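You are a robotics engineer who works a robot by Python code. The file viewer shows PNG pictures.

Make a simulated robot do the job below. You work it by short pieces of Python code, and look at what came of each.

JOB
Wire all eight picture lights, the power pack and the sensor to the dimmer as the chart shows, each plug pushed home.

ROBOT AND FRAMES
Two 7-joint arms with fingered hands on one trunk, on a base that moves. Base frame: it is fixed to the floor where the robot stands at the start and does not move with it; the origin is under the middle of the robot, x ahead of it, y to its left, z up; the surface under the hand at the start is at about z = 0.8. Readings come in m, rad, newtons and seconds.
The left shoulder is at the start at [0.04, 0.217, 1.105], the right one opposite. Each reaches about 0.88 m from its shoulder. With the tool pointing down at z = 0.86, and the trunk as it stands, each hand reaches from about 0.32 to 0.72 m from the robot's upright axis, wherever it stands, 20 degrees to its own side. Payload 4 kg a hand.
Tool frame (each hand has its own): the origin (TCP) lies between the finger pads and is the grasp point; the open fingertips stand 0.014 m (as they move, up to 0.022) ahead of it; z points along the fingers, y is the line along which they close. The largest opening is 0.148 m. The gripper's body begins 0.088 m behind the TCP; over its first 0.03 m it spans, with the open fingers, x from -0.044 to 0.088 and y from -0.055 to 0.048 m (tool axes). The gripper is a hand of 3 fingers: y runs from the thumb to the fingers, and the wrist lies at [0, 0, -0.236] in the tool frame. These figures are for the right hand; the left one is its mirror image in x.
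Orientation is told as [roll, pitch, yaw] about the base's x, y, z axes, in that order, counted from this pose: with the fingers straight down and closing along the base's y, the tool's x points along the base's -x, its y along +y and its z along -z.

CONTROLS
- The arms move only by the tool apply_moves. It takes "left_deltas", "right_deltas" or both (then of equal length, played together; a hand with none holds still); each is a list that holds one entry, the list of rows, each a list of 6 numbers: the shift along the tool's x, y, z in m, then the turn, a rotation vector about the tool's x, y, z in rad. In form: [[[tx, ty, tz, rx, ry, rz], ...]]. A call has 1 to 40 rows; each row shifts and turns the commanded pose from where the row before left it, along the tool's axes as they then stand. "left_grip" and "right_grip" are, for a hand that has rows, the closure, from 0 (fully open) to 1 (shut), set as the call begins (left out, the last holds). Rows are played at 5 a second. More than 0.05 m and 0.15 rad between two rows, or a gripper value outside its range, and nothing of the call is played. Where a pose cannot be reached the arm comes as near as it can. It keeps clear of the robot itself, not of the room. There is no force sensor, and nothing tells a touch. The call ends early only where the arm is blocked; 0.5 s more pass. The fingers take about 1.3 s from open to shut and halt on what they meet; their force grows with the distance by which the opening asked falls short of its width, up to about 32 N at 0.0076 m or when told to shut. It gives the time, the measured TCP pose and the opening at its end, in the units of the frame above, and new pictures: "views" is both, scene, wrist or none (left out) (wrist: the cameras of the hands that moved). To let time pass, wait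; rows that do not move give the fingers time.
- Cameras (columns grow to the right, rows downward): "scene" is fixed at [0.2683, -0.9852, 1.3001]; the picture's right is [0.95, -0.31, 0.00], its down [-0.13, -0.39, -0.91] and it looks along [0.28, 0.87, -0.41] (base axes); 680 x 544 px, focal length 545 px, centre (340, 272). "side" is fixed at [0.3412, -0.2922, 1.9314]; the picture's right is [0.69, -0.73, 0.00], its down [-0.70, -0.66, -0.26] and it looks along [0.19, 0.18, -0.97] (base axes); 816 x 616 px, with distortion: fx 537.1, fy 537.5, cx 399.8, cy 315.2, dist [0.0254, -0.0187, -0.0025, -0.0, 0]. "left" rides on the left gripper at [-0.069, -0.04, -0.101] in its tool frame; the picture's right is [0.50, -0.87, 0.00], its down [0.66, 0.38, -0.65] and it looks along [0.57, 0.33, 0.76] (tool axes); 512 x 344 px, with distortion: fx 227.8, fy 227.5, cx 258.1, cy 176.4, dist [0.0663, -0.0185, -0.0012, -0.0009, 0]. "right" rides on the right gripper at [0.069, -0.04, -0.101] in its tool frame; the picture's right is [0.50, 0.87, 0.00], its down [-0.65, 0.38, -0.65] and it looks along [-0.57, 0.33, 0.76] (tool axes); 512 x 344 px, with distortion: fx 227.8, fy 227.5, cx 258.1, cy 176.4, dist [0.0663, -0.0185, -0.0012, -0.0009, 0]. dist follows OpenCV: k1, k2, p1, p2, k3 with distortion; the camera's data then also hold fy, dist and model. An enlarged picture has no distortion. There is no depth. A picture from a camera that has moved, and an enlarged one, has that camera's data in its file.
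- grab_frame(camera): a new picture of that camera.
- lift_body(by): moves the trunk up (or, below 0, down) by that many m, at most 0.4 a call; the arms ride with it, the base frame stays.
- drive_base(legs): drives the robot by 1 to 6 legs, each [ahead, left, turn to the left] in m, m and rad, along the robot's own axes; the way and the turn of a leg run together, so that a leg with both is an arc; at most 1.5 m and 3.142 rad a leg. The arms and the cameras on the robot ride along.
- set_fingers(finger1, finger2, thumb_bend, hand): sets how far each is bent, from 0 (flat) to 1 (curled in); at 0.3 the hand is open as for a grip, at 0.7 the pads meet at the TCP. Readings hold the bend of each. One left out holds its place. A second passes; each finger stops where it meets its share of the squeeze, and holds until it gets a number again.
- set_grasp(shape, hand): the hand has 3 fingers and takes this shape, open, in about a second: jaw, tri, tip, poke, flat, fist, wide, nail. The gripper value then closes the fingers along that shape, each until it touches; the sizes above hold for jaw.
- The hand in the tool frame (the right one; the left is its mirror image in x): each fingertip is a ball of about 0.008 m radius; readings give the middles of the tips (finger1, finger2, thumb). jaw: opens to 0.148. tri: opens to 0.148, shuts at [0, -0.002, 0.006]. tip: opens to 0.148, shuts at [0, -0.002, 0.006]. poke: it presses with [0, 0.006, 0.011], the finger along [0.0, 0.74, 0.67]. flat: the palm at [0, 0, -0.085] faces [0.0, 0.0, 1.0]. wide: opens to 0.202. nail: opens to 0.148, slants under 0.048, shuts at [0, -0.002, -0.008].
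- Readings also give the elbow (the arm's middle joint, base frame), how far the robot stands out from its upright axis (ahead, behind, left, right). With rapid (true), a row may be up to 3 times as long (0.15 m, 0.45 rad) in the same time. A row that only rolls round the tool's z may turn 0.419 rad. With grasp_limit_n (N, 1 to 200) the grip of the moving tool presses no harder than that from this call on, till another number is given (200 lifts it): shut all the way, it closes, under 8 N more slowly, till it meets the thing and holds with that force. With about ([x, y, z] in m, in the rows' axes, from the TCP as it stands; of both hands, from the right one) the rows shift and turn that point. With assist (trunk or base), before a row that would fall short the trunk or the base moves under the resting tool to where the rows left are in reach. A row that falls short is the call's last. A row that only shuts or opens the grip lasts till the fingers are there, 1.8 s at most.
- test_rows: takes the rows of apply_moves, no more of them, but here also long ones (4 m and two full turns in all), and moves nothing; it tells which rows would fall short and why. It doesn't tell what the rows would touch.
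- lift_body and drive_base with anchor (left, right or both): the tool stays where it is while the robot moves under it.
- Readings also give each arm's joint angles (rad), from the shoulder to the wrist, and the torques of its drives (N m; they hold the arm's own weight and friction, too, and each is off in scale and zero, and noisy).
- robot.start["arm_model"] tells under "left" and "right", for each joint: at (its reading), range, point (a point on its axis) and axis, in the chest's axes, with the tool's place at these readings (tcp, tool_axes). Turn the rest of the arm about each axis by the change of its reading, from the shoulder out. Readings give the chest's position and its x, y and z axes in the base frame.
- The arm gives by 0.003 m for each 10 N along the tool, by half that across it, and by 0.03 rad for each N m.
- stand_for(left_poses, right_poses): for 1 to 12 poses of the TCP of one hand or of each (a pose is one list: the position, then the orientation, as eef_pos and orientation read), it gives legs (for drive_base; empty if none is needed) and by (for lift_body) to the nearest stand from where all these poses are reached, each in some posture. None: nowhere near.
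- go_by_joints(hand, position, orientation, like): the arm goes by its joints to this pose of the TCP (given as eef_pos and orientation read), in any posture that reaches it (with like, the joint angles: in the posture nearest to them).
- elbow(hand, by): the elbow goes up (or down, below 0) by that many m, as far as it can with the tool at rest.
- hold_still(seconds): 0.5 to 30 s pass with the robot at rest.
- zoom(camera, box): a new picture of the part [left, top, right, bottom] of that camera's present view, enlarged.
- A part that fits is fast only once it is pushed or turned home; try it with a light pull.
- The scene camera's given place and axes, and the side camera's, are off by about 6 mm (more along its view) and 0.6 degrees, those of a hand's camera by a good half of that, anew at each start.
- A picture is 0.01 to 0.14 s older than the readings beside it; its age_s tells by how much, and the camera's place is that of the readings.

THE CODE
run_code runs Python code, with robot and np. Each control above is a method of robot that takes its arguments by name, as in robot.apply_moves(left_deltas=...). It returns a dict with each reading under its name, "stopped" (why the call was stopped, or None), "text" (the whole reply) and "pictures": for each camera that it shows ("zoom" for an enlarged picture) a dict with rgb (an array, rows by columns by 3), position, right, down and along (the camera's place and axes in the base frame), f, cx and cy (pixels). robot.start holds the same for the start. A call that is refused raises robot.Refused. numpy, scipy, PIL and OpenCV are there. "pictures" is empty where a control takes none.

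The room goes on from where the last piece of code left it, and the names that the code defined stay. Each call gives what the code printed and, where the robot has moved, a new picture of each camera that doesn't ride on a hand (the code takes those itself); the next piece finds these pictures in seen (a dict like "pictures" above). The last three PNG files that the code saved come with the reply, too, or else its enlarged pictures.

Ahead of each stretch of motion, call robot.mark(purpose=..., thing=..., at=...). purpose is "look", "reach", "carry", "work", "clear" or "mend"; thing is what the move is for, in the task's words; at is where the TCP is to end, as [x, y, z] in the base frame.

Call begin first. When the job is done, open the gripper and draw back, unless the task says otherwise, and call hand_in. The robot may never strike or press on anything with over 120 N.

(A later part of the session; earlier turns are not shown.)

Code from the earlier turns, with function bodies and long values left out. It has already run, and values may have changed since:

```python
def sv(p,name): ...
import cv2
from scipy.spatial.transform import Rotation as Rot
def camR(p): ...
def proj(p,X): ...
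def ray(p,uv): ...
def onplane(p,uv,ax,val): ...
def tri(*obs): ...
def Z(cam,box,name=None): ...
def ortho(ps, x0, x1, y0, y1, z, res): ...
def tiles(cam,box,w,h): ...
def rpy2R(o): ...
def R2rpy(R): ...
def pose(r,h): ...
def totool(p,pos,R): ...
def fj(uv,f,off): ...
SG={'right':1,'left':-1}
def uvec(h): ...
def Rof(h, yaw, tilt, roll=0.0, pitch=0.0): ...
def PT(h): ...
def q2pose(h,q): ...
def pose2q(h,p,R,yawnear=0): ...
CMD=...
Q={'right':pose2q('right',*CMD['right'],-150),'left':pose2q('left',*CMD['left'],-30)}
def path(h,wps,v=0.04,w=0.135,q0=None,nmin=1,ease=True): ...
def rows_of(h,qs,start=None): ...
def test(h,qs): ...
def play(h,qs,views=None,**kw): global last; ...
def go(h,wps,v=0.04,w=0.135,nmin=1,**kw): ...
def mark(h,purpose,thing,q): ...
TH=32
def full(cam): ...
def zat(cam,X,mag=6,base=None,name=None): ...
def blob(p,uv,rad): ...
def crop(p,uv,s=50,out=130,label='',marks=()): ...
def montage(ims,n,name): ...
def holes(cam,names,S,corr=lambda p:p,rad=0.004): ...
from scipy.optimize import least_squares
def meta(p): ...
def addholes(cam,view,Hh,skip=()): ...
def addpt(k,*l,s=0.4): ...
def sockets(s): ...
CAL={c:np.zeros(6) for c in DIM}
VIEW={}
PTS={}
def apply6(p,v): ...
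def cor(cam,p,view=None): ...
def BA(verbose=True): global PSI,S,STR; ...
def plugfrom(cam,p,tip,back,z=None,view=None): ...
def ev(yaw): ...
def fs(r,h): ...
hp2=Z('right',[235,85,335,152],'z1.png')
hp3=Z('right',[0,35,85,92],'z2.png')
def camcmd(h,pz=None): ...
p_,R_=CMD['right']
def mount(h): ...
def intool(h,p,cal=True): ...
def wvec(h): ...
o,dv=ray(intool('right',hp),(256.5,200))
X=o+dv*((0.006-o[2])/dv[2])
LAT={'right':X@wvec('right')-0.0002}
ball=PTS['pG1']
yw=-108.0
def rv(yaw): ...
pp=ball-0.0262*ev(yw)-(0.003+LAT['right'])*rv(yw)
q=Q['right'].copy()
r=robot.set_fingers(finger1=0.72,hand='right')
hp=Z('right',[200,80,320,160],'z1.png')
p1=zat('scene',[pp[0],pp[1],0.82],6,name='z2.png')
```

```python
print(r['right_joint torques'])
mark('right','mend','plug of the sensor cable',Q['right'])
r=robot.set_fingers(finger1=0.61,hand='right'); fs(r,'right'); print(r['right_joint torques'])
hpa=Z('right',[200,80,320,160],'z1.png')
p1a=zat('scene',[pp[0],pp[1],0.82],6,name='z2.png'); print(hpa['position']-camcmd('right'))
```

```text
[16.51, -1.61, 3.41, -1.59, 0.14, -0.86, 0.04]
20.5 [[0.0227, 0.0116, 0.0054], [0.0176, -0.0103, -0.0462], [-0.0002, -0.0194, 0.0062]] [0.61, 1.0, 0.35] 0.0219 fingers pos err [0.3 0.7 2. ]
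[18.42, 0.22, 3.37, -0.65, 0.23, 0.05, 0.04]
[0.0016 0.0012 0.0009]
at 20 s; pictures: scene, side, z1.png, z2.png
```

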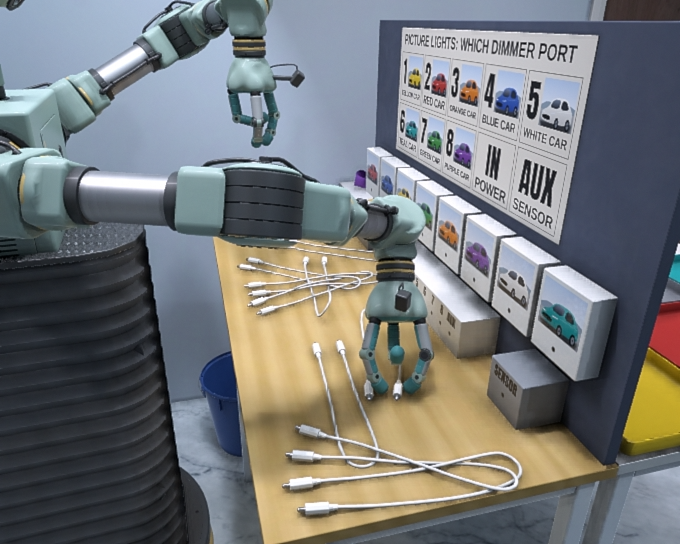

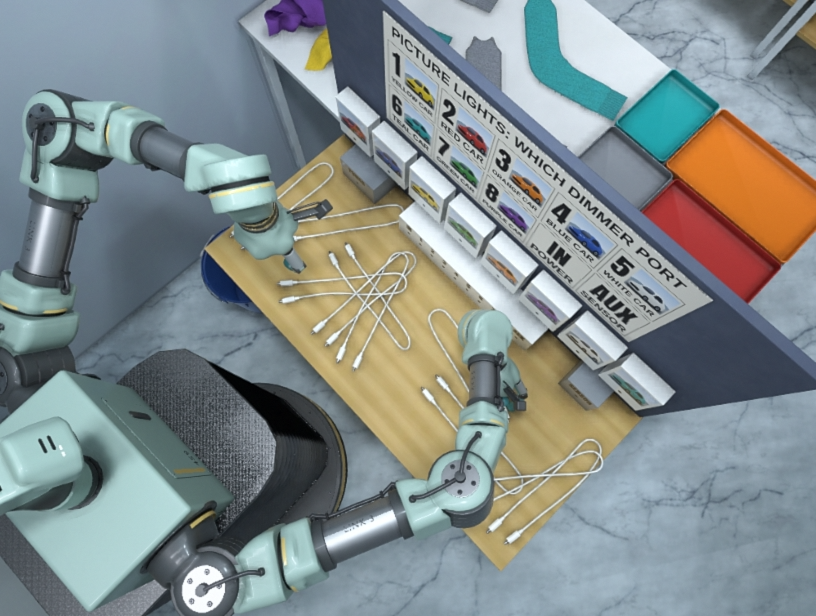

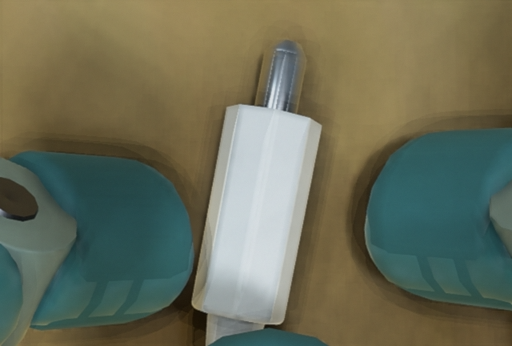

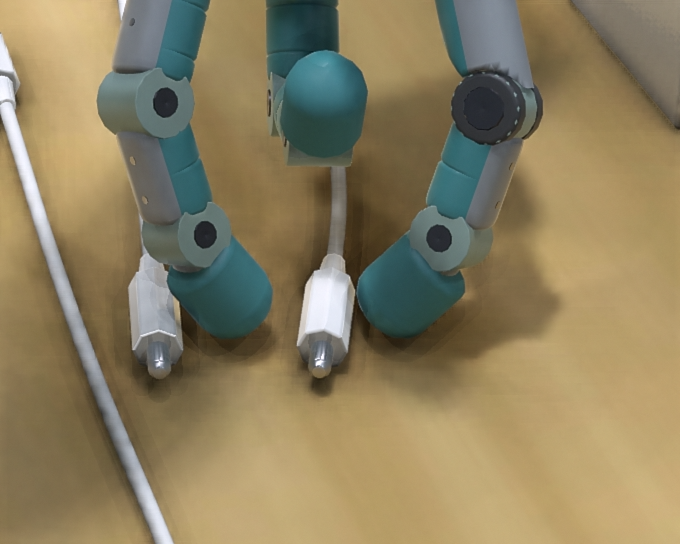

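```python
def fine(h,wps,v=0.012,hold=2,**kw):
    qs=path(h,wps,v); return play(h,np.vstack([qs]+[qs[-1:]]*hold),**kw)
q=Q['right'].copy(); q[:3]+=-0.0014*rv(yw)+0.001*ev(yw); q[3]-=9; q[2]=0.8065
r=fine('right',[q]); print(r['right_joint torques'])
hp=Z('right',[200,80,320,160],'z1.png')
p1=zat('scene',[pp[0],pp[1],0.82],6,name='z2.png'); print(hp['position']-camcmd('right'))
```

```text
t 21.3 rows 4 stopped None err mm [1.3 2.1 4.3] mrad [-2. -3.  3.] q [ 1.6   0.52 -1.98  1.1  -2.38  2.11  0.84] tips [[0.0212, 0.0113, 0.0053], [0.0176, -0.0103, -0.0462], [0.0001, -0.0173, 0.0057]] [0.62, 1.0, 0.35]
[17.71, 0.81, 2.62, -1.92, 0.31, 0.23, 0.0]
[0.0004 0.0042 0.0017]
at 21 s; pictures: scene, side, z1.png, z2.png
```

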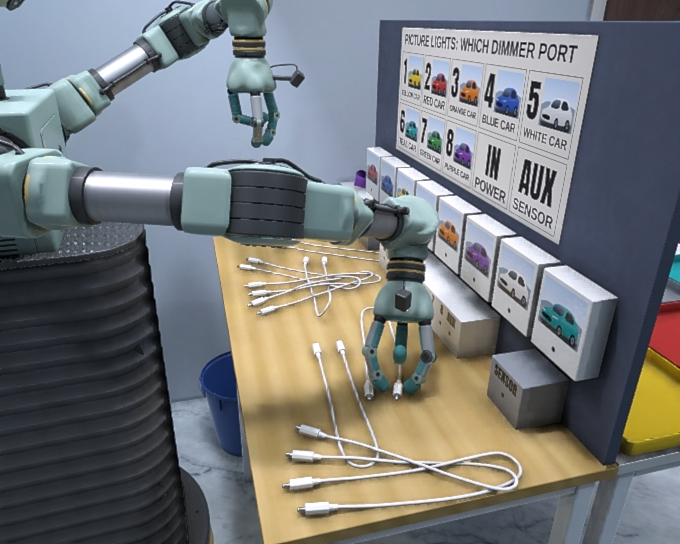

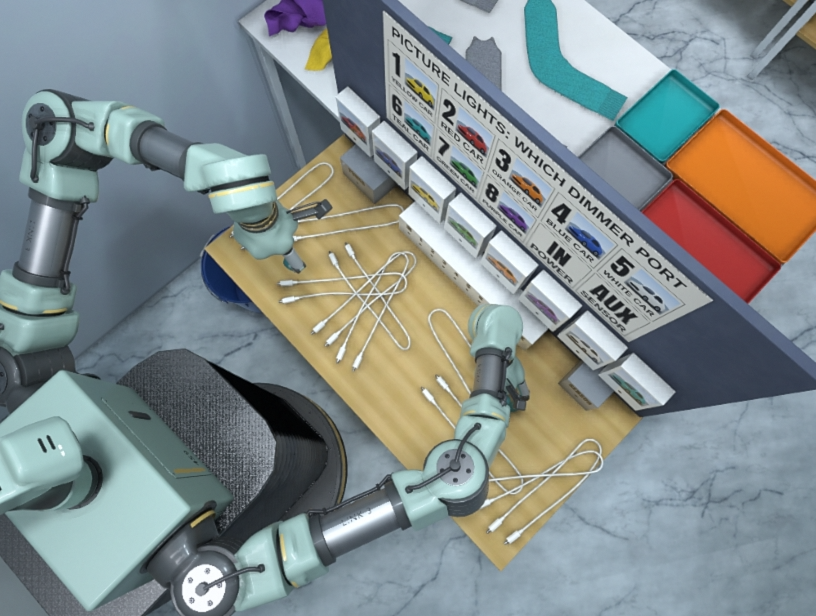

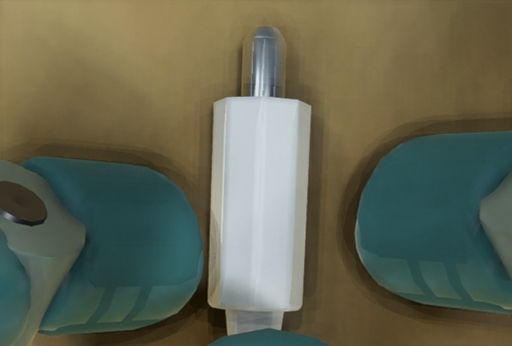

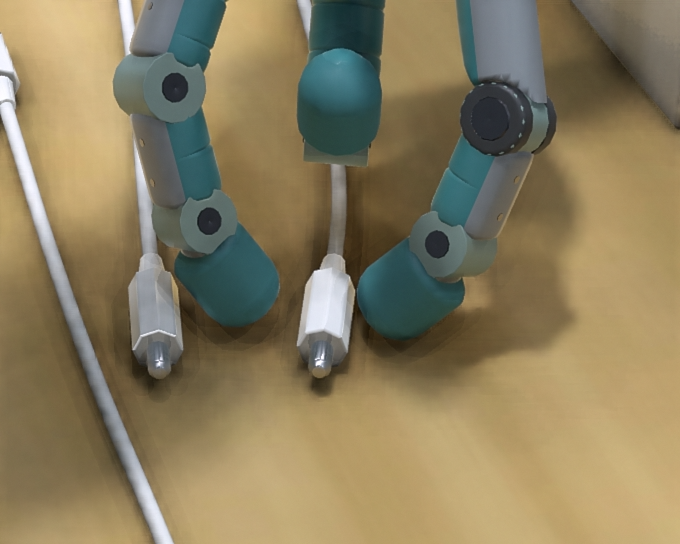

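```python
q=Q['right'].copy(); q[2]=0.808
r=fine('right',[q],hold=1)
r=robot.set_fingers(finger1=0.7,thumb_bend=0.7,hand='right'); fs(r,'right'); print(r['right_joint torques'])
hp=Z('right',[200,80,320,160],'z1.png')
p1=zat('scene',[pp[0],pp[1],0.82],6,name='z2.png'); print(hp['position']-camcmd('right'))
```

```text
t 22.1 rows 2 stopped None err mm [1.3 1.6 3.2] mrad [-2. -4.  5.] q [ 1.6   0.52 -1.98  1.1  -2.38  2.11  0.84] tips [[0.0212, 0.0113, 0.0053], [0.0176, -0.0103, -0.0462], [0.0001, -0.0173, 0.0057]] [0.62, 1.0, 0.35]
23.1 [[0.0098, 0.0028, 0.0084], [0.0176, -0.0103, -0.0462], [0.0006, -0.0309, 0.0057]] [0.68, 1.0, 0.36] 0.021 fingers pos err [-1.   2.2  3.2]
[17.73, -0.45, 3.21, -1.9, -0.05, -0.75, 0.03]
[-0.0002  0.0031  0.0042]
at 23 s; pictures: scene, side, z1.png, z2.png
```

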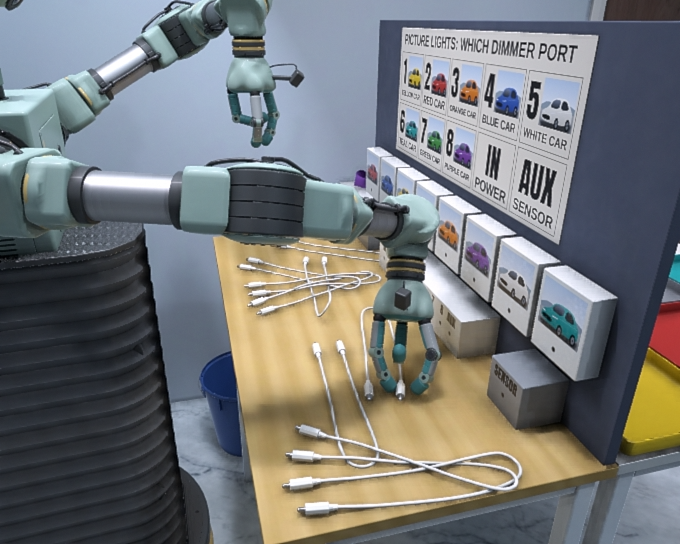

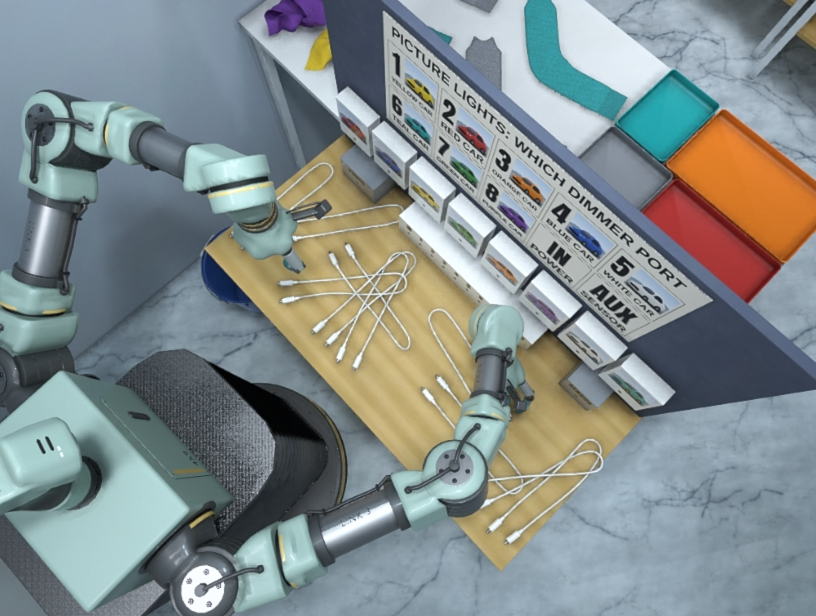

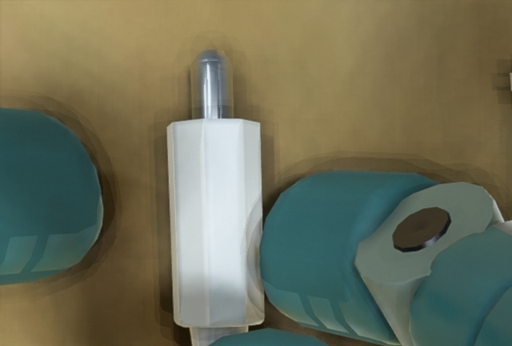

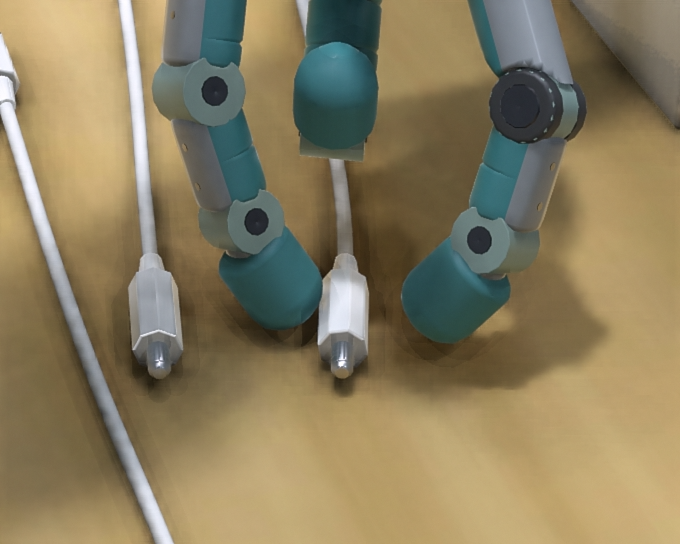

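```python
for i in range(3):
    r=robot.hold_still(seconds=0.5); fs(r,'right')
hp=Z('right',[200,80,320,160],'z1.png')
p1=zat('scene',[pp[0],pp[1],0.82],6,name='z2.png'); print(hp['position']-camcmd('right'))
```

```text
23.7 [[0.0098, 0.0028, 0.0084], [0.0176, -0.0103, -0.0462], [0.0006, -0.0309, 0.0057]] [0.68, 1.0, 0.36] 0.021 fingers pos err [-0.7  2.3  3.3]
24.2 [[0.0098, 0.0028, 0.0084], [0.0176, -0.0103, -0.0462], [0.0006, -0.0309, 0.0057]] [0.68, 1.0, 0.36] 0.0211 fingers pos err [-0.7  2.4  3.3]
24.7 [[0.0098, 0.0028, 0.0084], [0.0176, -0.0103, -0.0462], [0.0006, -0.0309, 0.0057]] [0.68, 1.0, 0.36] 0.0211 fingers pos err [-0.7  2.4  3.3]
[0.0002 0.0033 0.0043]
at 25 s; pictures: scene, side, z1.png, z2.png
```

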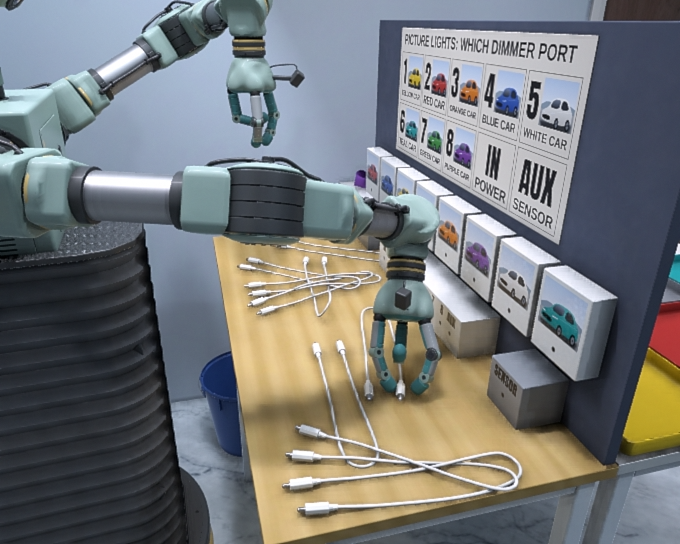

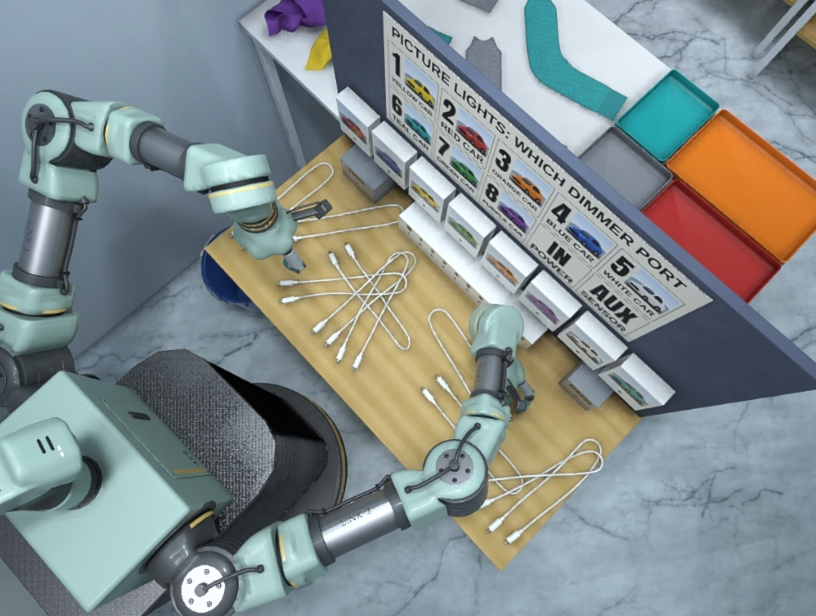

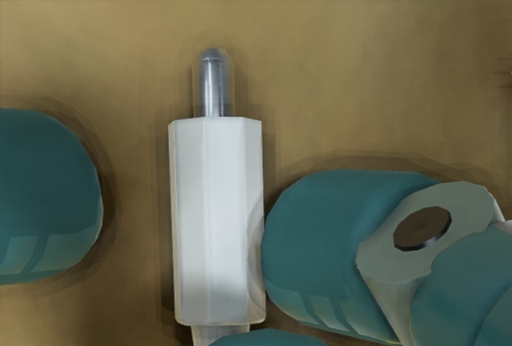

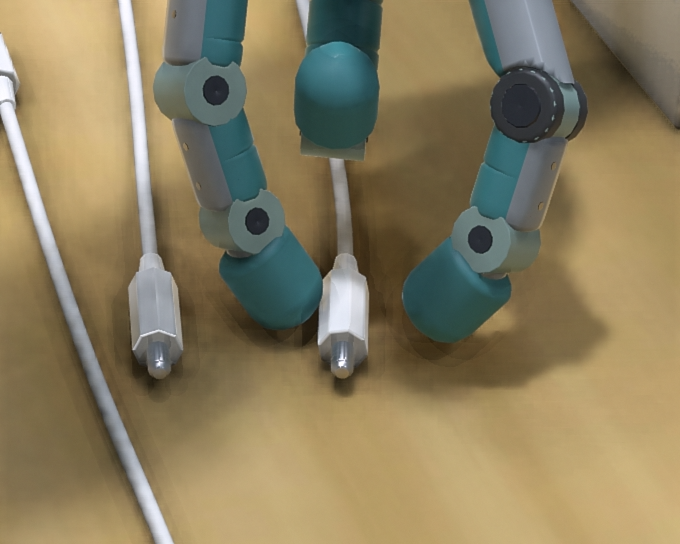

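```python
robot.mark(purpose='mend',thing='finger pinch for the plugs',at=[0.4443,0.0776,1.086])
ims=[]
def snap(h): 
    ims.append(cv2.resize(Z(h,[100,60,420,275])['rgb'],(512,344)))
r=robot.set_fingers(thumb_bend=0.7,hand='left'); fs(r,'left'); r=robot.hold_still(seconds=0.5); fs(r,'left'); snap('left')
montage(ims,1,'z1.png')
```

```text
26.3 [[-0.0227, 0.013, 0.0055], [-0.0189, -0.0107, -0.0452], [-0.0001, -0.0021, -0.0002]] [0.6, 1.0, 0.73] 0.013 fingers pos err [-0.8  0.5  1.3]
26.8 [[-0.0227, 0.013, 0.0055], [-0.0189, -0.0107, -0.0452], [-0.0001, -0.0021, -0.0002]] [0.6, 1.0, 0.73] 0.013 fingers pos err [-0.8  0.4  1.2]
at 27 s; pictures: scene, side, z1.png
```

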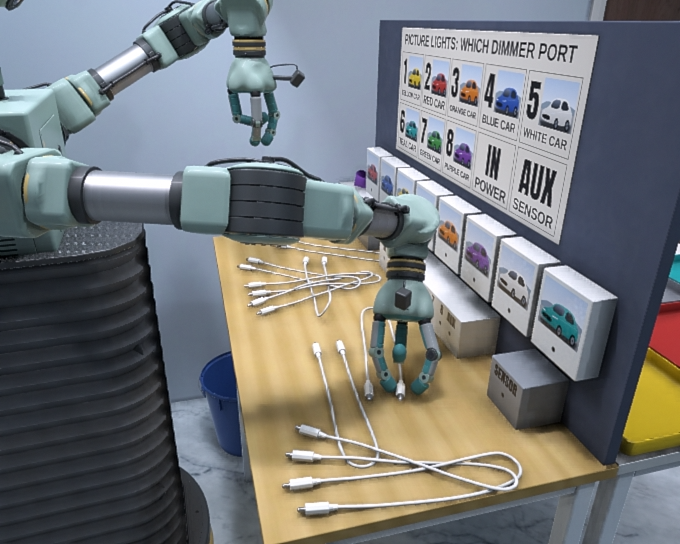

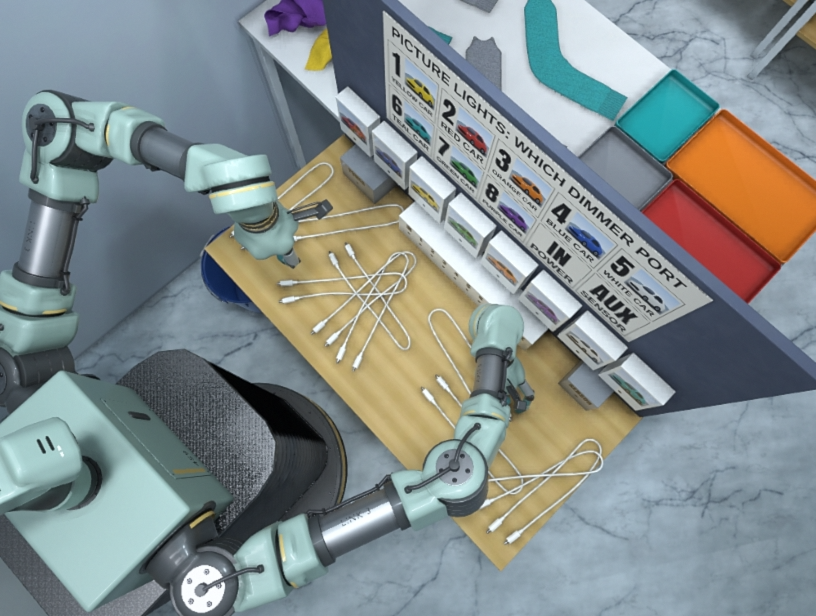

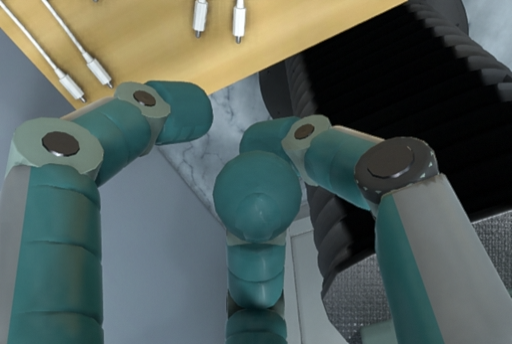

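```python
ims=[]
r=robot.set_fingers(thumb_bend=0.6,finger2=0.6,hand='left'); fs(r,'left'); r=robot.hold_still(seconds=1.0); fs(r,'left'); snap('left')
r=robot.set_fingers(thumb_bend=1.0,hand='left'); fs(r,'left'); r=robot.hold_still(seconds=0.8); fs(r,'left'); snap('left')
montage(ims,2,'z1.png')
p1=zat('scene',[0.444,0.078,1.11],6,name='z2.png')
```

```text
28.1 [[-0.0227, 0.013, 0.0055], [0.0148, 0.0091, 0.0006], [0.0001, -0.0195, 0.0015]] [0.6, 0.67, 0.6] 0.0246 fingers pos err [-0.8  0.4  1.2]
29.1 [[-0.0227, 0.013, 0.0055], [0.0235, 0.0128, 0.0055], [0.0004, -0.0261, 0.0061]] [0.6, 0.6, 0.6] 0.0307 fingers pos err [-0.8  0.4  1.2]
30.4 [[-0.0227, 0.013, 0.0055], [0.0235, 0.0128, 0.0055], [0.0008, 0.0286, -0.0388]] [0.6, 0.6, 1.0] 0.0378 fingers pos err [-0.8  0.4  1.2]
31.2 [[-0.0227, 0.013, 0.0055], [0.0235, 0.0128, 0.0055], [0.0008, 0.0286, -0.0388]] [0.6, 0.6, 1.0] 0.0374 fingers pos err [-0.8  0.4  1.2]
at 31 s; pictures: scene, side, z1.png, z2.png
```

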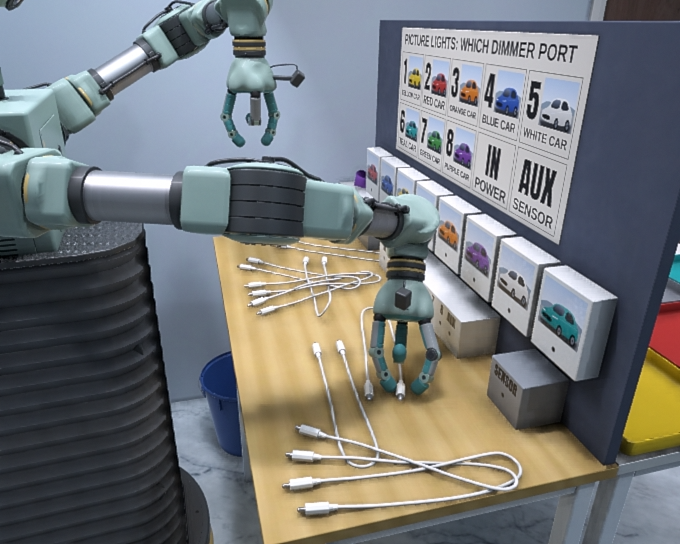

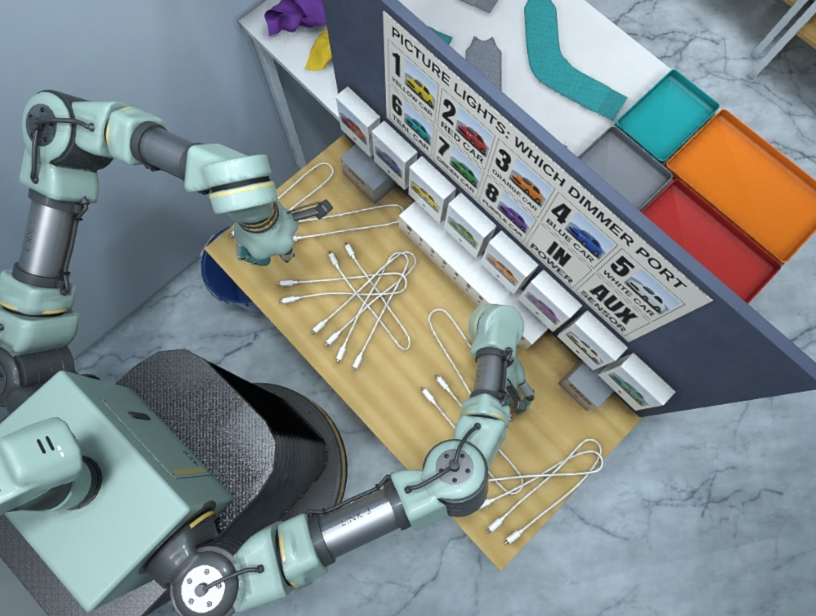

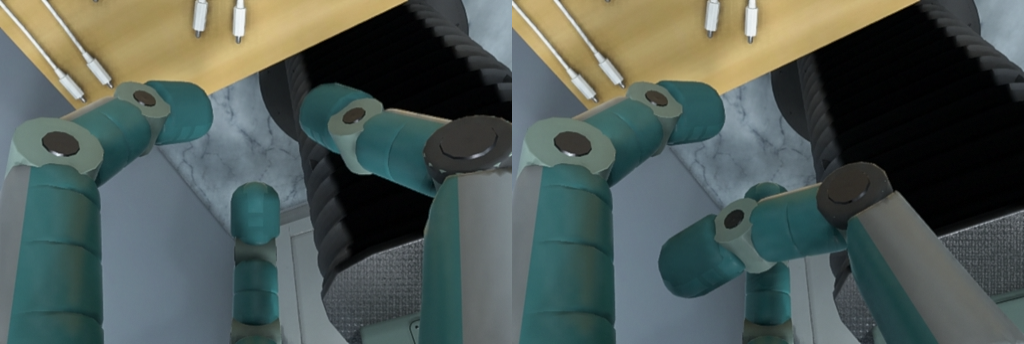

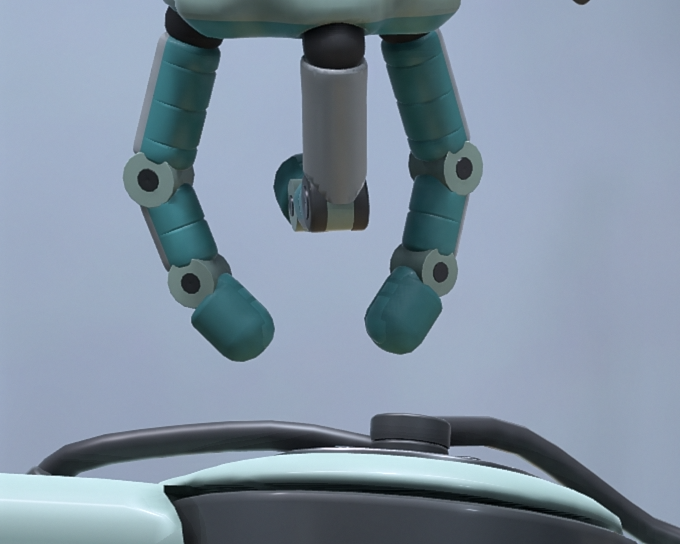

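```python
AM=robot.start['arm_model']
def fk(h,q,chest=np.array([0.0047,-0.0007,1.1042]),CA=np.array(robot.start['chest axes']),joints=False):
    m=AM[h]; R=np.eye(3); t=np.zeros(3); P_=[];A_=[]
    for i in range(7):
        pt=np.array(m['point'][i]); ax=np.array(m['axis'][i]); ax=ax/np.linalg.norm(ax)
        P_.append(R@pt+t); A_.append(R@ax)
        Ri=Rot.from_rotvec(ax*(q[i]-m['at'][i])).as_matrix(); t=t+R@(pt-Ri@pt); R=R@Ri
    C=CA.T; p=C@(R@np.array(m['tcp'])+t)+chest; Rt=C@R@np.array(m['tool_axes']).T
    if joints: return p,Rt,np.array(P_)@C.T+chest,np.array(A_)@C.T
    return p,Rt
pf,Rf=fk('right',r['right_joint angles'],np.array(r['chest position']),np.array(r['chest axes'])); print(pf,r['right_eef_pos'],R2rpy(Rf),r['right_orientation'],r['chest position'])
def ik(h,p,R,q0,chest=np.array([0.0047,-0.0007,1.1042]),it=60):
    q=np.array(q0,float)
    for _ in range(it):
        pf,Rf,P_,A_=fk(h,q,chest,joints=True); e=np.r_[p-pf,0.3*Rot.from_matrix(R@Rf.T).as_rotvec()]
        if np.linalg.norm(e)<2e-4: break
        J=np.vstack([np.cross(A_,pf-P_).T,0.3*A_.T]); dq=J.T@np.linalg.solve(J@J.T+1e-4*np.eye(6),e); q+=dq*min(1,0.3/np.abs(dq).max())
    return q,np.linalg.norm(e)
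# new grip: front of the plug = tool +y
def uvec(h): return np.array([0,1.,0])
def PT(h): return np.array([0,0.0072,0.006])
for hh in Q: Q[hh]=pose2q(hh,*CMD[hh],90)
print(Q)
def trace(h,wps,q0,start=None):
    q=np.array(q0,float); prev=Q[h] if start is None else np.array(start,float)
    for w_ in wps:
        w_=np.array(w_,float)
        for s in np.linspace(0,1,16)[1:]: q,e=ik(h,*q2pose(h,prev+(w_-prev)*s),q)
        print(w_,q.round(2),round(e,4),'elbow',fk(h,q,joints=True)[2][3].round(2)); prev=w_
qr=r['right_joint angles']
print('via +'); trace('right',[[0.55,-0.385,0.81,245,32,0],[0.66,-0.3,0.83,357,32,0],[0.7,-0.5,0.92,357,32,0],[0.67,-0.08,0.83,357,32,0],[0.42,-0.43,0.81,140,32,0],[0.41,-0.55,0.81,180,32,0]],qr)
print('via -'); trace('right',[[0.66,-0.3,0.83,-3,32,0],[0.7,-0.5,0.92,-3,32,0],[0.67,-0.08,0.83,-3,32,0]],qr)
print('left'); trace('left',[[0.42,0.0,0.81,180,32,0],[0.55,0.1,0.86,90,32,0],[0.68,0.02,0.83,-3,32,0],[0.72,0.22,0.92,-3,32,0],[0.67,-0.15,0.83,-3,32,0]],r['left_joint angles'])
```

```text
[ 0.5571 -0.3738  0.8159] [0.5598, -0.3741, 0.8118] [-0.3057  0.4764  0.5016] [-0.302, 0.48, 0.504] [0.004, -0.0005, 1.1036]
{'right': array([  0.5548,  -0.3738,   0.8015, 118.753 , -17.3506,  27.3177]), 'left': array([ 0.4443,  0.0848,  1.08  , 89.8854,  0.0573,  0.0573])}
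via +
[  0.55   -0.385   0.81  245.     32.      0.   ] [ 1.7   0.48 -2.22  1.14 -2.11  1.91 -1.15] 0.0 elbow [ 0.37 -0.36  1.13]
[  0.66  -0.3    0.83 357.    32.     0.  ] [ 1.81  0.73 -2.22  1.59 -2.2   0.89 -2.21] 0.0001 elbow [ 0.32 -0.44  1.16]
[  0.7   -0.5    0.92 357.    32.     0.  ] [ 1.85  0.87 -2.13  1.   -1.56  0.98 -3.27] 0.0 elbow [ 0.29 -0.48  1.16]
[  0.67  -0.08   0.83 357.    32.     0.  ] [ 1.78  0.23 -2.19  1.46 -2.21  1.06 -1.91] 0.0 elbow [ 0.4  -0.28  1.16]
[  0.42  -0.43   0.81 140.    32.     0.  ] [ 1.61  1.01 -2.01  1.14 -1.64  1.99  0.07] 0.0 elbow [ 0.26 -0.51  1.1 ]
[  0.41  -0.55   0.81 180.    32.     0.  ] [ 1.67  0.87 -2.3   0.85 -1.87  2.11 -0.87] 0.0002 elbow [ 0.29 -0.48  1.11]
via -
[ 0.66 -0.3   0.83 -3.   32.    0.  ] [ 1.19  0.79 -1.21  1.59 -2.67  1.51  3.53] 0.0001 elbow [ 0.3  -0.46  1.01]
[ 0.7  -0.5   0.92 -3.   32.    0.  ] [ 1.4   0.88 -1.13  1.   -2.31  1.44  2.85] 0.0 elbow [ 0.29 -0.48  1.07]
[ 0.67 -0.08  0.83 -3.   32.    0.  ] [ 1.29  0.33 -1.36  1.46 -2.88  1.72  3.78] 0.0 elbow [ 0.38 -0.31  1.01]
left
[  0.42   0.     0.81 180.    32.     0.  ] [ 1.42  0.12 -1.62  1.21 -1.92  2.12  0.37] 0.0 elbow [0.4  0.23 1.05]
[ 0.55  0.1   0.86 90.   32.    0.  ] [ 1.77 -0.03 -2.12  1.18 -2.08  2.03 -1.14] 0.0 elbow [0.4  0.18 1.16]
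[ 0.68  0.02  0.83 -3.   32.    0.  ] [ 1.69  0.15 -2.05  1.33 -2.23  1.11 -2.09] 0.0 elbow [0.4  0.24 1.14]
[ 0.72  0.22  0.92 -3.   32.    0.  ] [ 1.84  0.53 -2.04  1.33 -1.96  1.06 -2.59] 0.0 elbow [0.36 0.38 1.18]
[ 0.67 -0.15  0.83 -3.   32.    0.  ] [ 1.6  -0.32 -2.02  0.8  -2.09  1.2  -2.23] 0.0 elbow [0.38 0.08 1.1 ]
at 31 s; pictures: none, as the robot has not moved
```

```python
mark('right','mend','plug of the sensor cable',[0.556,-0.384,0.809,245,TH,0])
q=Q['right'].copy(); q[2]+=0.04
r=go('right',[q])
r=robot.set_fingers(finger1=0.6,finger2=0.6,thumb_bend=0.55,hand='right'); fs(r,'right')
r=go('right',[[0.556,-0.384,0.845,250,TH,0]])
r=robot.set_fingers(thumb_bend=1.0,hand='right'); fs(r,'right')
hp=full('right'); sv(hp,'z1.png')
ps=zat('side',[0.548,-0.40,0.805],6,name='z2.png')
p1=zat('scene',[0.55,-0.39,0.83],6,name='z3.png')
```

```text
t 32.1 rows 2 stopped None err mm [0.5 0.1 1. ] mrad [-0.  0.  3.] q [ 1.68  0.53 -2.01  1.14 -2.36  2.17  0.8 ] tips [[0.0017, 0.0042, 0.0054], [0.0176, -0.0103, -0.0462], [0.0006, -0.0309, 0.0057]] [0.71, 1.0, 0.37]
33.4 [[0.023, 0.0139, 0.0057], [-0.015, 0.0088, -0.0004], [-0.0002, -0.0268, 0.0007]] [0.6, 0.68, 0.55] 0.0319 fingers pos err [0.6 0.2 0.8]
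t 37.7 rows 19 stopped None err mm [0.8 1.4 2.6] mrad [0. 2. 4.] q [ 1.8   0.5  -2.25  1.24 -2.12  1.93 -1.2 ] tips [[0.023, 0.0139, 0.0057], [-0.0235, 0.0129, 0.0059], [-0.0005, -0.0361, 0.0058]] [0.6, 0.6, 0.55]
39.0 [[0.023, 0.0139, 0.0057], [-0.0235, 0.0129, 0.0059], [-0.0001, 0.0277, -0.0383]] [0.6, 0.6, 1.0] 0.0362 fingers pos err [0.8 1.3 2.5]
at 39 s; pictures: scene, side, z1.png, z2.png, z3.png
```

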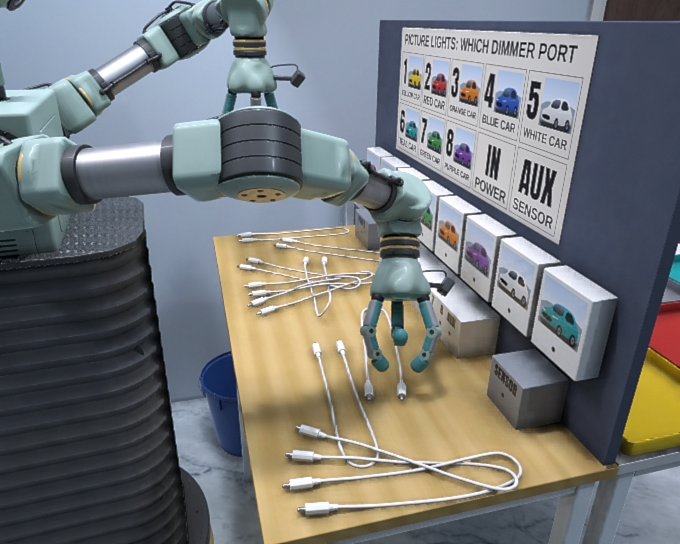

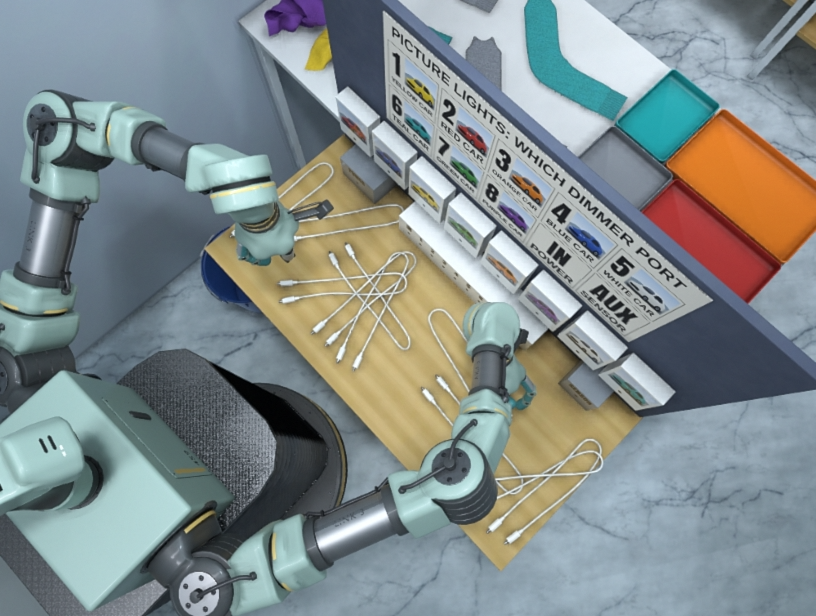

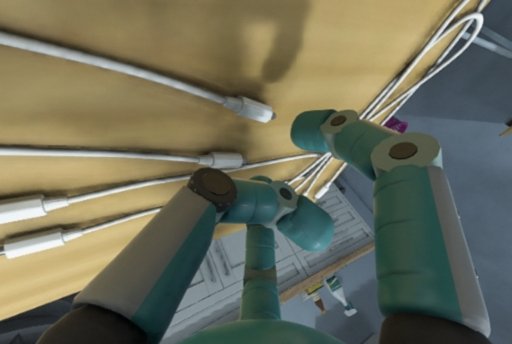

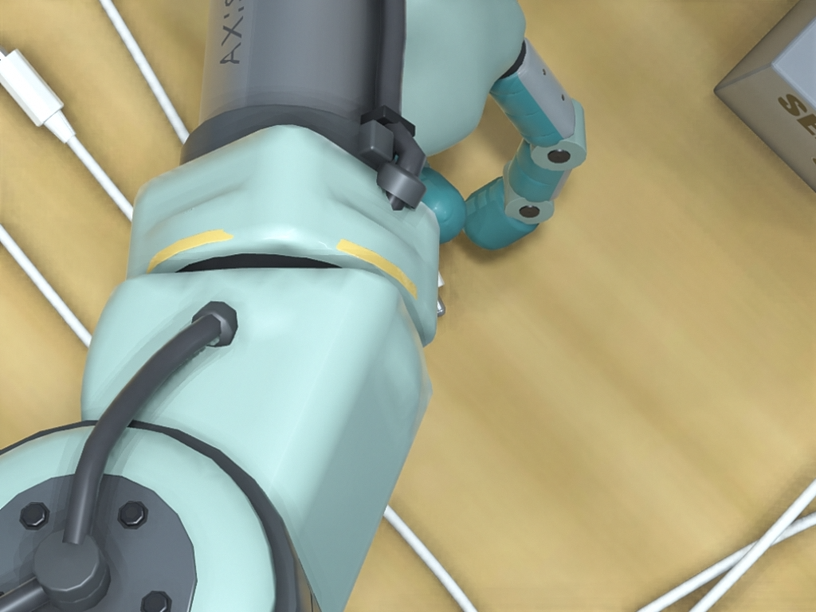

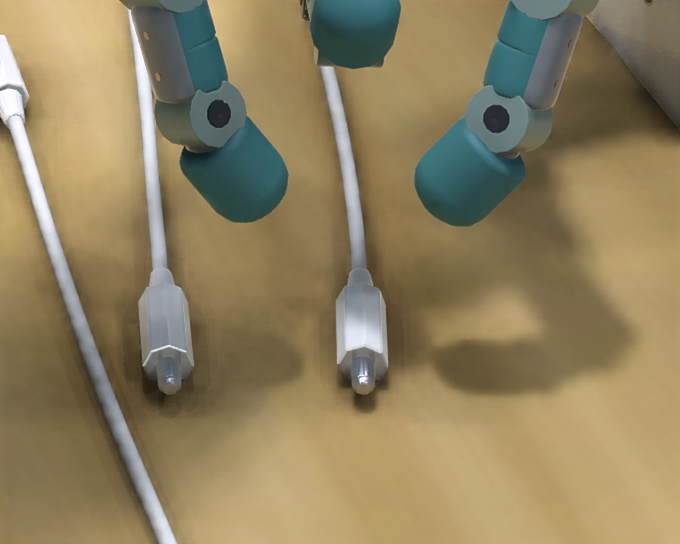

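```python
hp=Z('right',[190,85,305,175],'z1.png'); print(hp['position']-camcmd('right'))
hq=Z('right',[0,185,100,265],'z2.png')
sq=zat('scene',[0.49,-0.25,0.805],6,name='z3.png')
```

```text
[-0.001   0.0007  0.0019]
at 39 s; pictures: z1.png, z2.png, z3.png
```

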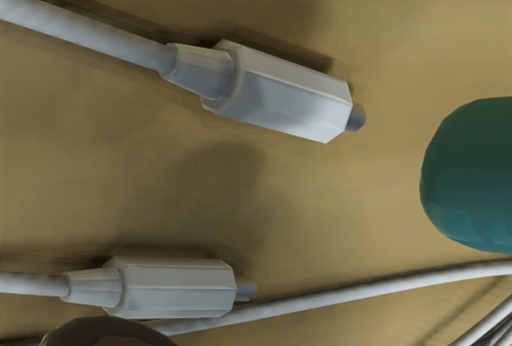

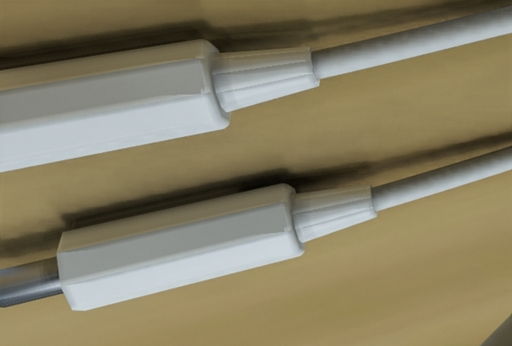

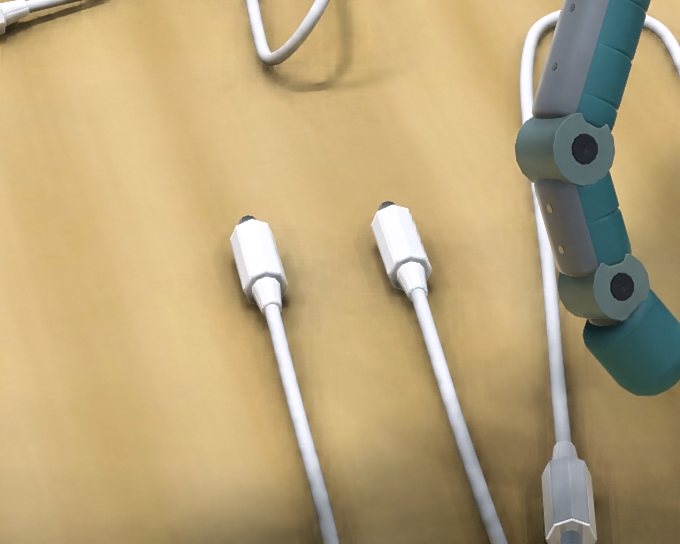

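```python
from scipy.ndimage import map_coordinates
def pframe(x):
    G=Rot.from_euler('ZY',[x[3],x[4]],degrees=True).as_matrix(); return np.array(x[:3]),G   # origin: pin's ball centre; pitch + = nose down
SF,SB,SR=-0.0068,-0.0328,-0.043
PARTS={'body':((SF,0.0066),(SB,0.0066)),'rel':((SB,0.0046),(SR,0.0033)),'pin':((0,0.003),(SF,0.003))}
def outline(pc,x,n=48):
    o,G=pframe(x); an=np.linspace(0,2*np.pi,n,endpoint=False); out={}
    for k,(a_,b_) in PARTS.items():
        L=np.vstack([np.c_[np.full(n,s),r_*np.cos(an),r_*np.sin(an)] for s,r_ in (a_,b_)])
        if k=='pin': L=np.vstack([L]+[np.c_[np.full(n,0.003*np.sin(t)),0.003*np.cos(t)*np.cos(an),0.003*np.cos(t)*np.sin(an)] for t in (0.3,0.6,0.9,1.2,1.5)])
        uv=proj(pc,o+L@G.T); idx=cv2.convexHull(uv.astype(np.float32),returnPoints=False).ravel(); out[k]=(L[idx],uv[idx])
    return out
def samples(pc,x,step):
    ol=outline(pc,x); res=[]
    for k,(L,uv) in ol.items():
        d_=np.roll(uv,-1,0)-uv; ln=np.linalg.norm(d_,axis=1); cs=np.r_[0,np.cumsum(ln)]; cen=uv.mean(0)
        for s in np.arange(step/2,cs[-1],step):
            i=min(np.searchsorted(cs,s)-1,len(L)-1); t=(s-cs[i])/max(ln[i],1e-9); u=uv[i]+t*d_[i]; X=L[i]+t*(L[(i+1)%len(L)]-L[i]); nn=np.array([d_[i,1],-d_[i,0]])/max(ln[i],1e-9)
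            if nn@(u-cen)<0: nn=-nn
            if any(cv2.pointPolygonTest(ol[j][1].astype(np.float32),(float(u[0]),float(u[1])),True)>-step*0.7 for j in ol if j!=k): continue
            if k=='rel' and X[0]<SR+0.0005: continue
            res.append((k,X,u,nn))
    return res
def fitplug(views,x0,sig,ranges=(0.004,0.0025,0.0015,0.001,0.0007,0.0007),name=None,extra=None,mask=None):
    x=np.array(x0,float); x0=x.copy(); sig=np.array(sig,float); ims=[]
    pre=[]
    for pc in views:
        im=pc['rgb'].astype(np.float32); teal=cv2.dilate(((im[...,1]-im[...,0]>0.22*im[...,1]+4)&(im[...,2]>im[...,0])).astype(np.uint8),np.ones((5,5),np.uint8))
        pre.append((cv2.GaussianBlur(np.sqrt(im[...,2]),(0,0),1.0),cv2.GaussianBlur(np.sqrt(im[...,2]/(im[...,0]+5))*12,(0,0),1.0),teal))
    for rg in ranges:
        M=[]
        for vi,(pc,(B,C,teal)) in enumerate(zip(views,pre)):
            sc=pc['f']/((x[:3]-pc['position'])@pc['along']); H,W=B.shape; ts=np.arange(-max(3,rg*sc),max(3,rg*sc)+0.1,0.5)
            for k,X,u,nn in samples(pc,x,max(3,0.0008*sc)):
                if k=='pin' or not(3<u[0]<W-3 and 3<u[1]<H-3): continue
                pts=u[None]-0.5+ts[:,None]*nn[None]; co=[pts[:,1],pts[:,0]]
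                if teal[int(u[1]),int(u[0])] or teal[int(np.clip(u[1]-nn[1]*0.001*sc,0,H-1)),int(np.clip(u[0]-nn[0]*0.001*sc,0,W-1))]: continue
                g_=-np.gradient(map_coordinates(B,co,order=1,mode='nearest')+map_coordinates(C,co,order=1,mode='nearest'),0.5); g_[map_coordinates(teal,co,order=0,mode='nearest')>0]=0
                j=np.argmax(g_*np.exp(-0.5*(ts/ts[-1])**2))
                if g_[j]>0.12 and 0<j<len(ts)-1: M.append((vi,X,u+ts[j]*nn,nn,sc))
        if not M: break
        iv=np.array([m[0] for m in M]); XL=np.array([m[1] for m in M]); U=np.array([m[2] for m in M]); N=np.array([m[3] for m in M]); SC=np.array([m[4] for m in M])
        def rs(xx,raw=False):
            o,G=pframe(xx); Wd=o+XL@G.T; e=np.zeros(len(M))
            for vi,pc in enumerate(views):
                m=iv==vi
                if m.any(): e[m]=((proj(pc,Wd[m])-U[m])*N[m]).sum(1)/SC[m]
            if raw: return e
            t=e/max(0.0003,rg/4); rob=np.sign(t)*np.sqrt(np.log1p(t*t))*max(0.0003,rg/4)/0.0012
            return np.r_[rob,(xx-x0)/sig,[] if extra is None else extra(xx)]
        sol=least_squares(rs,x,x_scale=[1e-3]*3+[2,2]); x=sol.x
    e=rs(x,True); sd=np.sqrt(np.diag(np.linalg.inv(sol.jac.T@sol.jac)))
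    print('plug',x[:3].round(4),'yaw %.1f pitch %.1f'%(x[3],x[4]),'sd',(sd*[1e3,1e3,1e3,1,1]).round(1),'n',[(int((iv==v).sum()),round(float(np.median(np.abs(e[iv==v])))*1e3,2) if (iv==v).any() else None) for v in range(len(views))])
    if name: show(views,x,name)
    return x
def show(views,x,name,pts=(),span=0.04,size=420):
    ims=[]
    for pc in views:
        o,G=pframe(x); c=proj(pc,o-0.012*G[:,0]); sc=pc['f']/((o-pc['position'])@pc['along']); s=span*sc; k=size/(2*s)
        im=cv2.warpAffine(np.ascontiguousarray(pc['rgb']),np.array([[k,0,(s-c[0]+0.5)*k-0.5],[0,k,(s-c[1]+0.5)*k-0.5]]),(size,size),flags=cv2.INTER_CUBIC)
        T=lambda uv:np.round((((uv-c+s)*k)-0.5)*8).astype(np.int32)
        for kk,(L,uv) in outline(pc,x).items(): cv2.polylines(im,[T(uv)],True,(255,0,0),1,cv2.LINE_AA,3)
        for X in pts: cv2.circle(im,tuple(int(v) for v in T(proj(pc,X))),16,(0,255,0),-1,cv2.LINE_AA,3)
        ims.append(im)
    montage(ims,len(ims),name)
def relend(x): o,G=pframe(x); return o+SR*G[:,0]
# calibration points of this view
addpt('pG2',('right','r2',hp,(247,291)),s=0.3)
addpt('pG1b',('right','r2',hp,(353,117)),('scene',None,p1,(364,383)),('side',None,ps,(436,308)),s=0.3)
addpt('qH1',('right','r2',hq,(313,67)),('scene',None,sq,(417,289)),s=0.35); addpt('qH2',('right','r2',hq,(371,201)),('scene',None,sq,(271,305)),s=0.35)
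BA(); print(VIEW['r2'],PTS['qH1'],PTS['qH2'])
xg=fitplug([cor('right',hp,'r2'),cor('scene',p1)],np.r_[PTS['pG1b'],246,0],[0.003,0.003,0.001,10,2],name='z1.png')
```

```text
STR [ 0.6998  0.0207 -0.0521  0.8299  0.036   0.0362  0.2059  0.1052  0.9219 -0.      0.1681 -0.     -0.4926  0.8061] psi -2.9874477645688398 
sd mm [1.3 1.5 2.7 1.8 0.1 0.2 0.7 0.4 1.7 0.2 0.6 0.2 1.6 1.7]
scene [-5.4  7.1 -5.5 -3.3  0.8  2.3] [0.7 2.6 2.1 2.2 1.8 2.8]
side [-4.9  2.4 -0.6 -3.4 -2.4 -1.6] [1.9 1.9 2.6 2.1 2.3 3.6]
left [ 0.  0.  0.  0. -0. -0.] [4.  4.  4.  2.5 2.5 4. ]
right [-2.3  1.  -8.  -1.4  2.2  1.3] [2.1 2.1 2.3 0.7 1.4 1.4]
rms mm 0.11 []
[ 0.0002 -0.     -0.0003 -0.0001 -0.0002 -0.0001] [ 0.5075 -0.276   0.8065] [ 0.4676 -0.2713  0.8064]
plug [ 0.5516 -0.4096  0.8054] yaw 247.1 pitch -0.8 sd [0.5 0.8 0.6 1.1 1.5] n [(54, 0.1), (61, 0.44)]
at 39 s; pictures: z1.png
```

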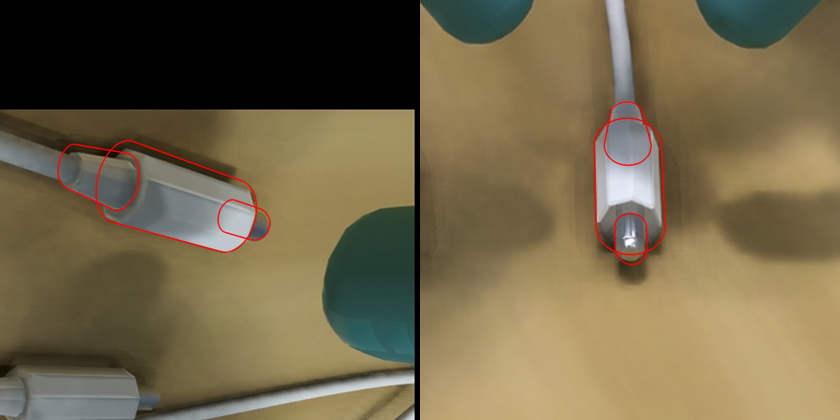

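```python
def toolest(h,p,r=None,view=None):
    # tool pose from the hand camera's place (and the pose reading)
    pc=apply6(p,VIEW.get(view,np.zeros(6))); m=mount(h); R=camR(pc).T@camR(m); pos=pc['position']-R@m['position']
    if r is not None and view is None: pos=(pos+np.array(r[h+'_eef_pos']))/2
    return pos,R
def qest(h,p,r=None,view=None): return pose2q(h,*toolest(h,p,r,view),Q[h][3])
qa=qest('right',hp,None,'r2'); err=qa-Q['right']; print(err)
LP=0.0268; ZP=0.8098
pp=xg[:3]-LP*ev(xg[3]); tgt=np.r_[pp[0]-err[0],pp[1]-err[1],ZP-err[2],xg[3],TH,0]; print(tgt)
mark('right','reach','plug of the sensor cable',tgt)
r=fine('right',[tgt+[0,0,0.015,0,0,0],tgt],v=0.015,hold=1)
hp=Z('right',[190,110,330,205]); p1=zat('scene',[pp[0],pp[1],0.82],6); print(qest('right',hp,r))
sv(hp,'z1.png'); sv(p1,'z2.png')
```

```text
[  0.0082   0.0073  -0.0036 124.4037 -49.318  -27.3681]
[  0.5538  -0.3922   0.8134 247.0925  32.       0.    ]
t 40.6 rows 5 stopped None err mm [ 0.2 -0.1  1.6] mrad [-0.  0.  6.] q [ 1.72  0.5  -2.24  1.18 -2.11  1.89 -1.17] tips [[0.023, 0.0139, 0.0057], [-0.0235, 0.0129, 0.0059], [-0.0001, 0.0277, -0.0383]] [0.6, 0.6, 1.0]
[  0.5636  -0.3856   0.8095 371.7323 -17.4867 -27.2287]
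at 41 s; pictures: scene, side, z1.png, z2.png
```

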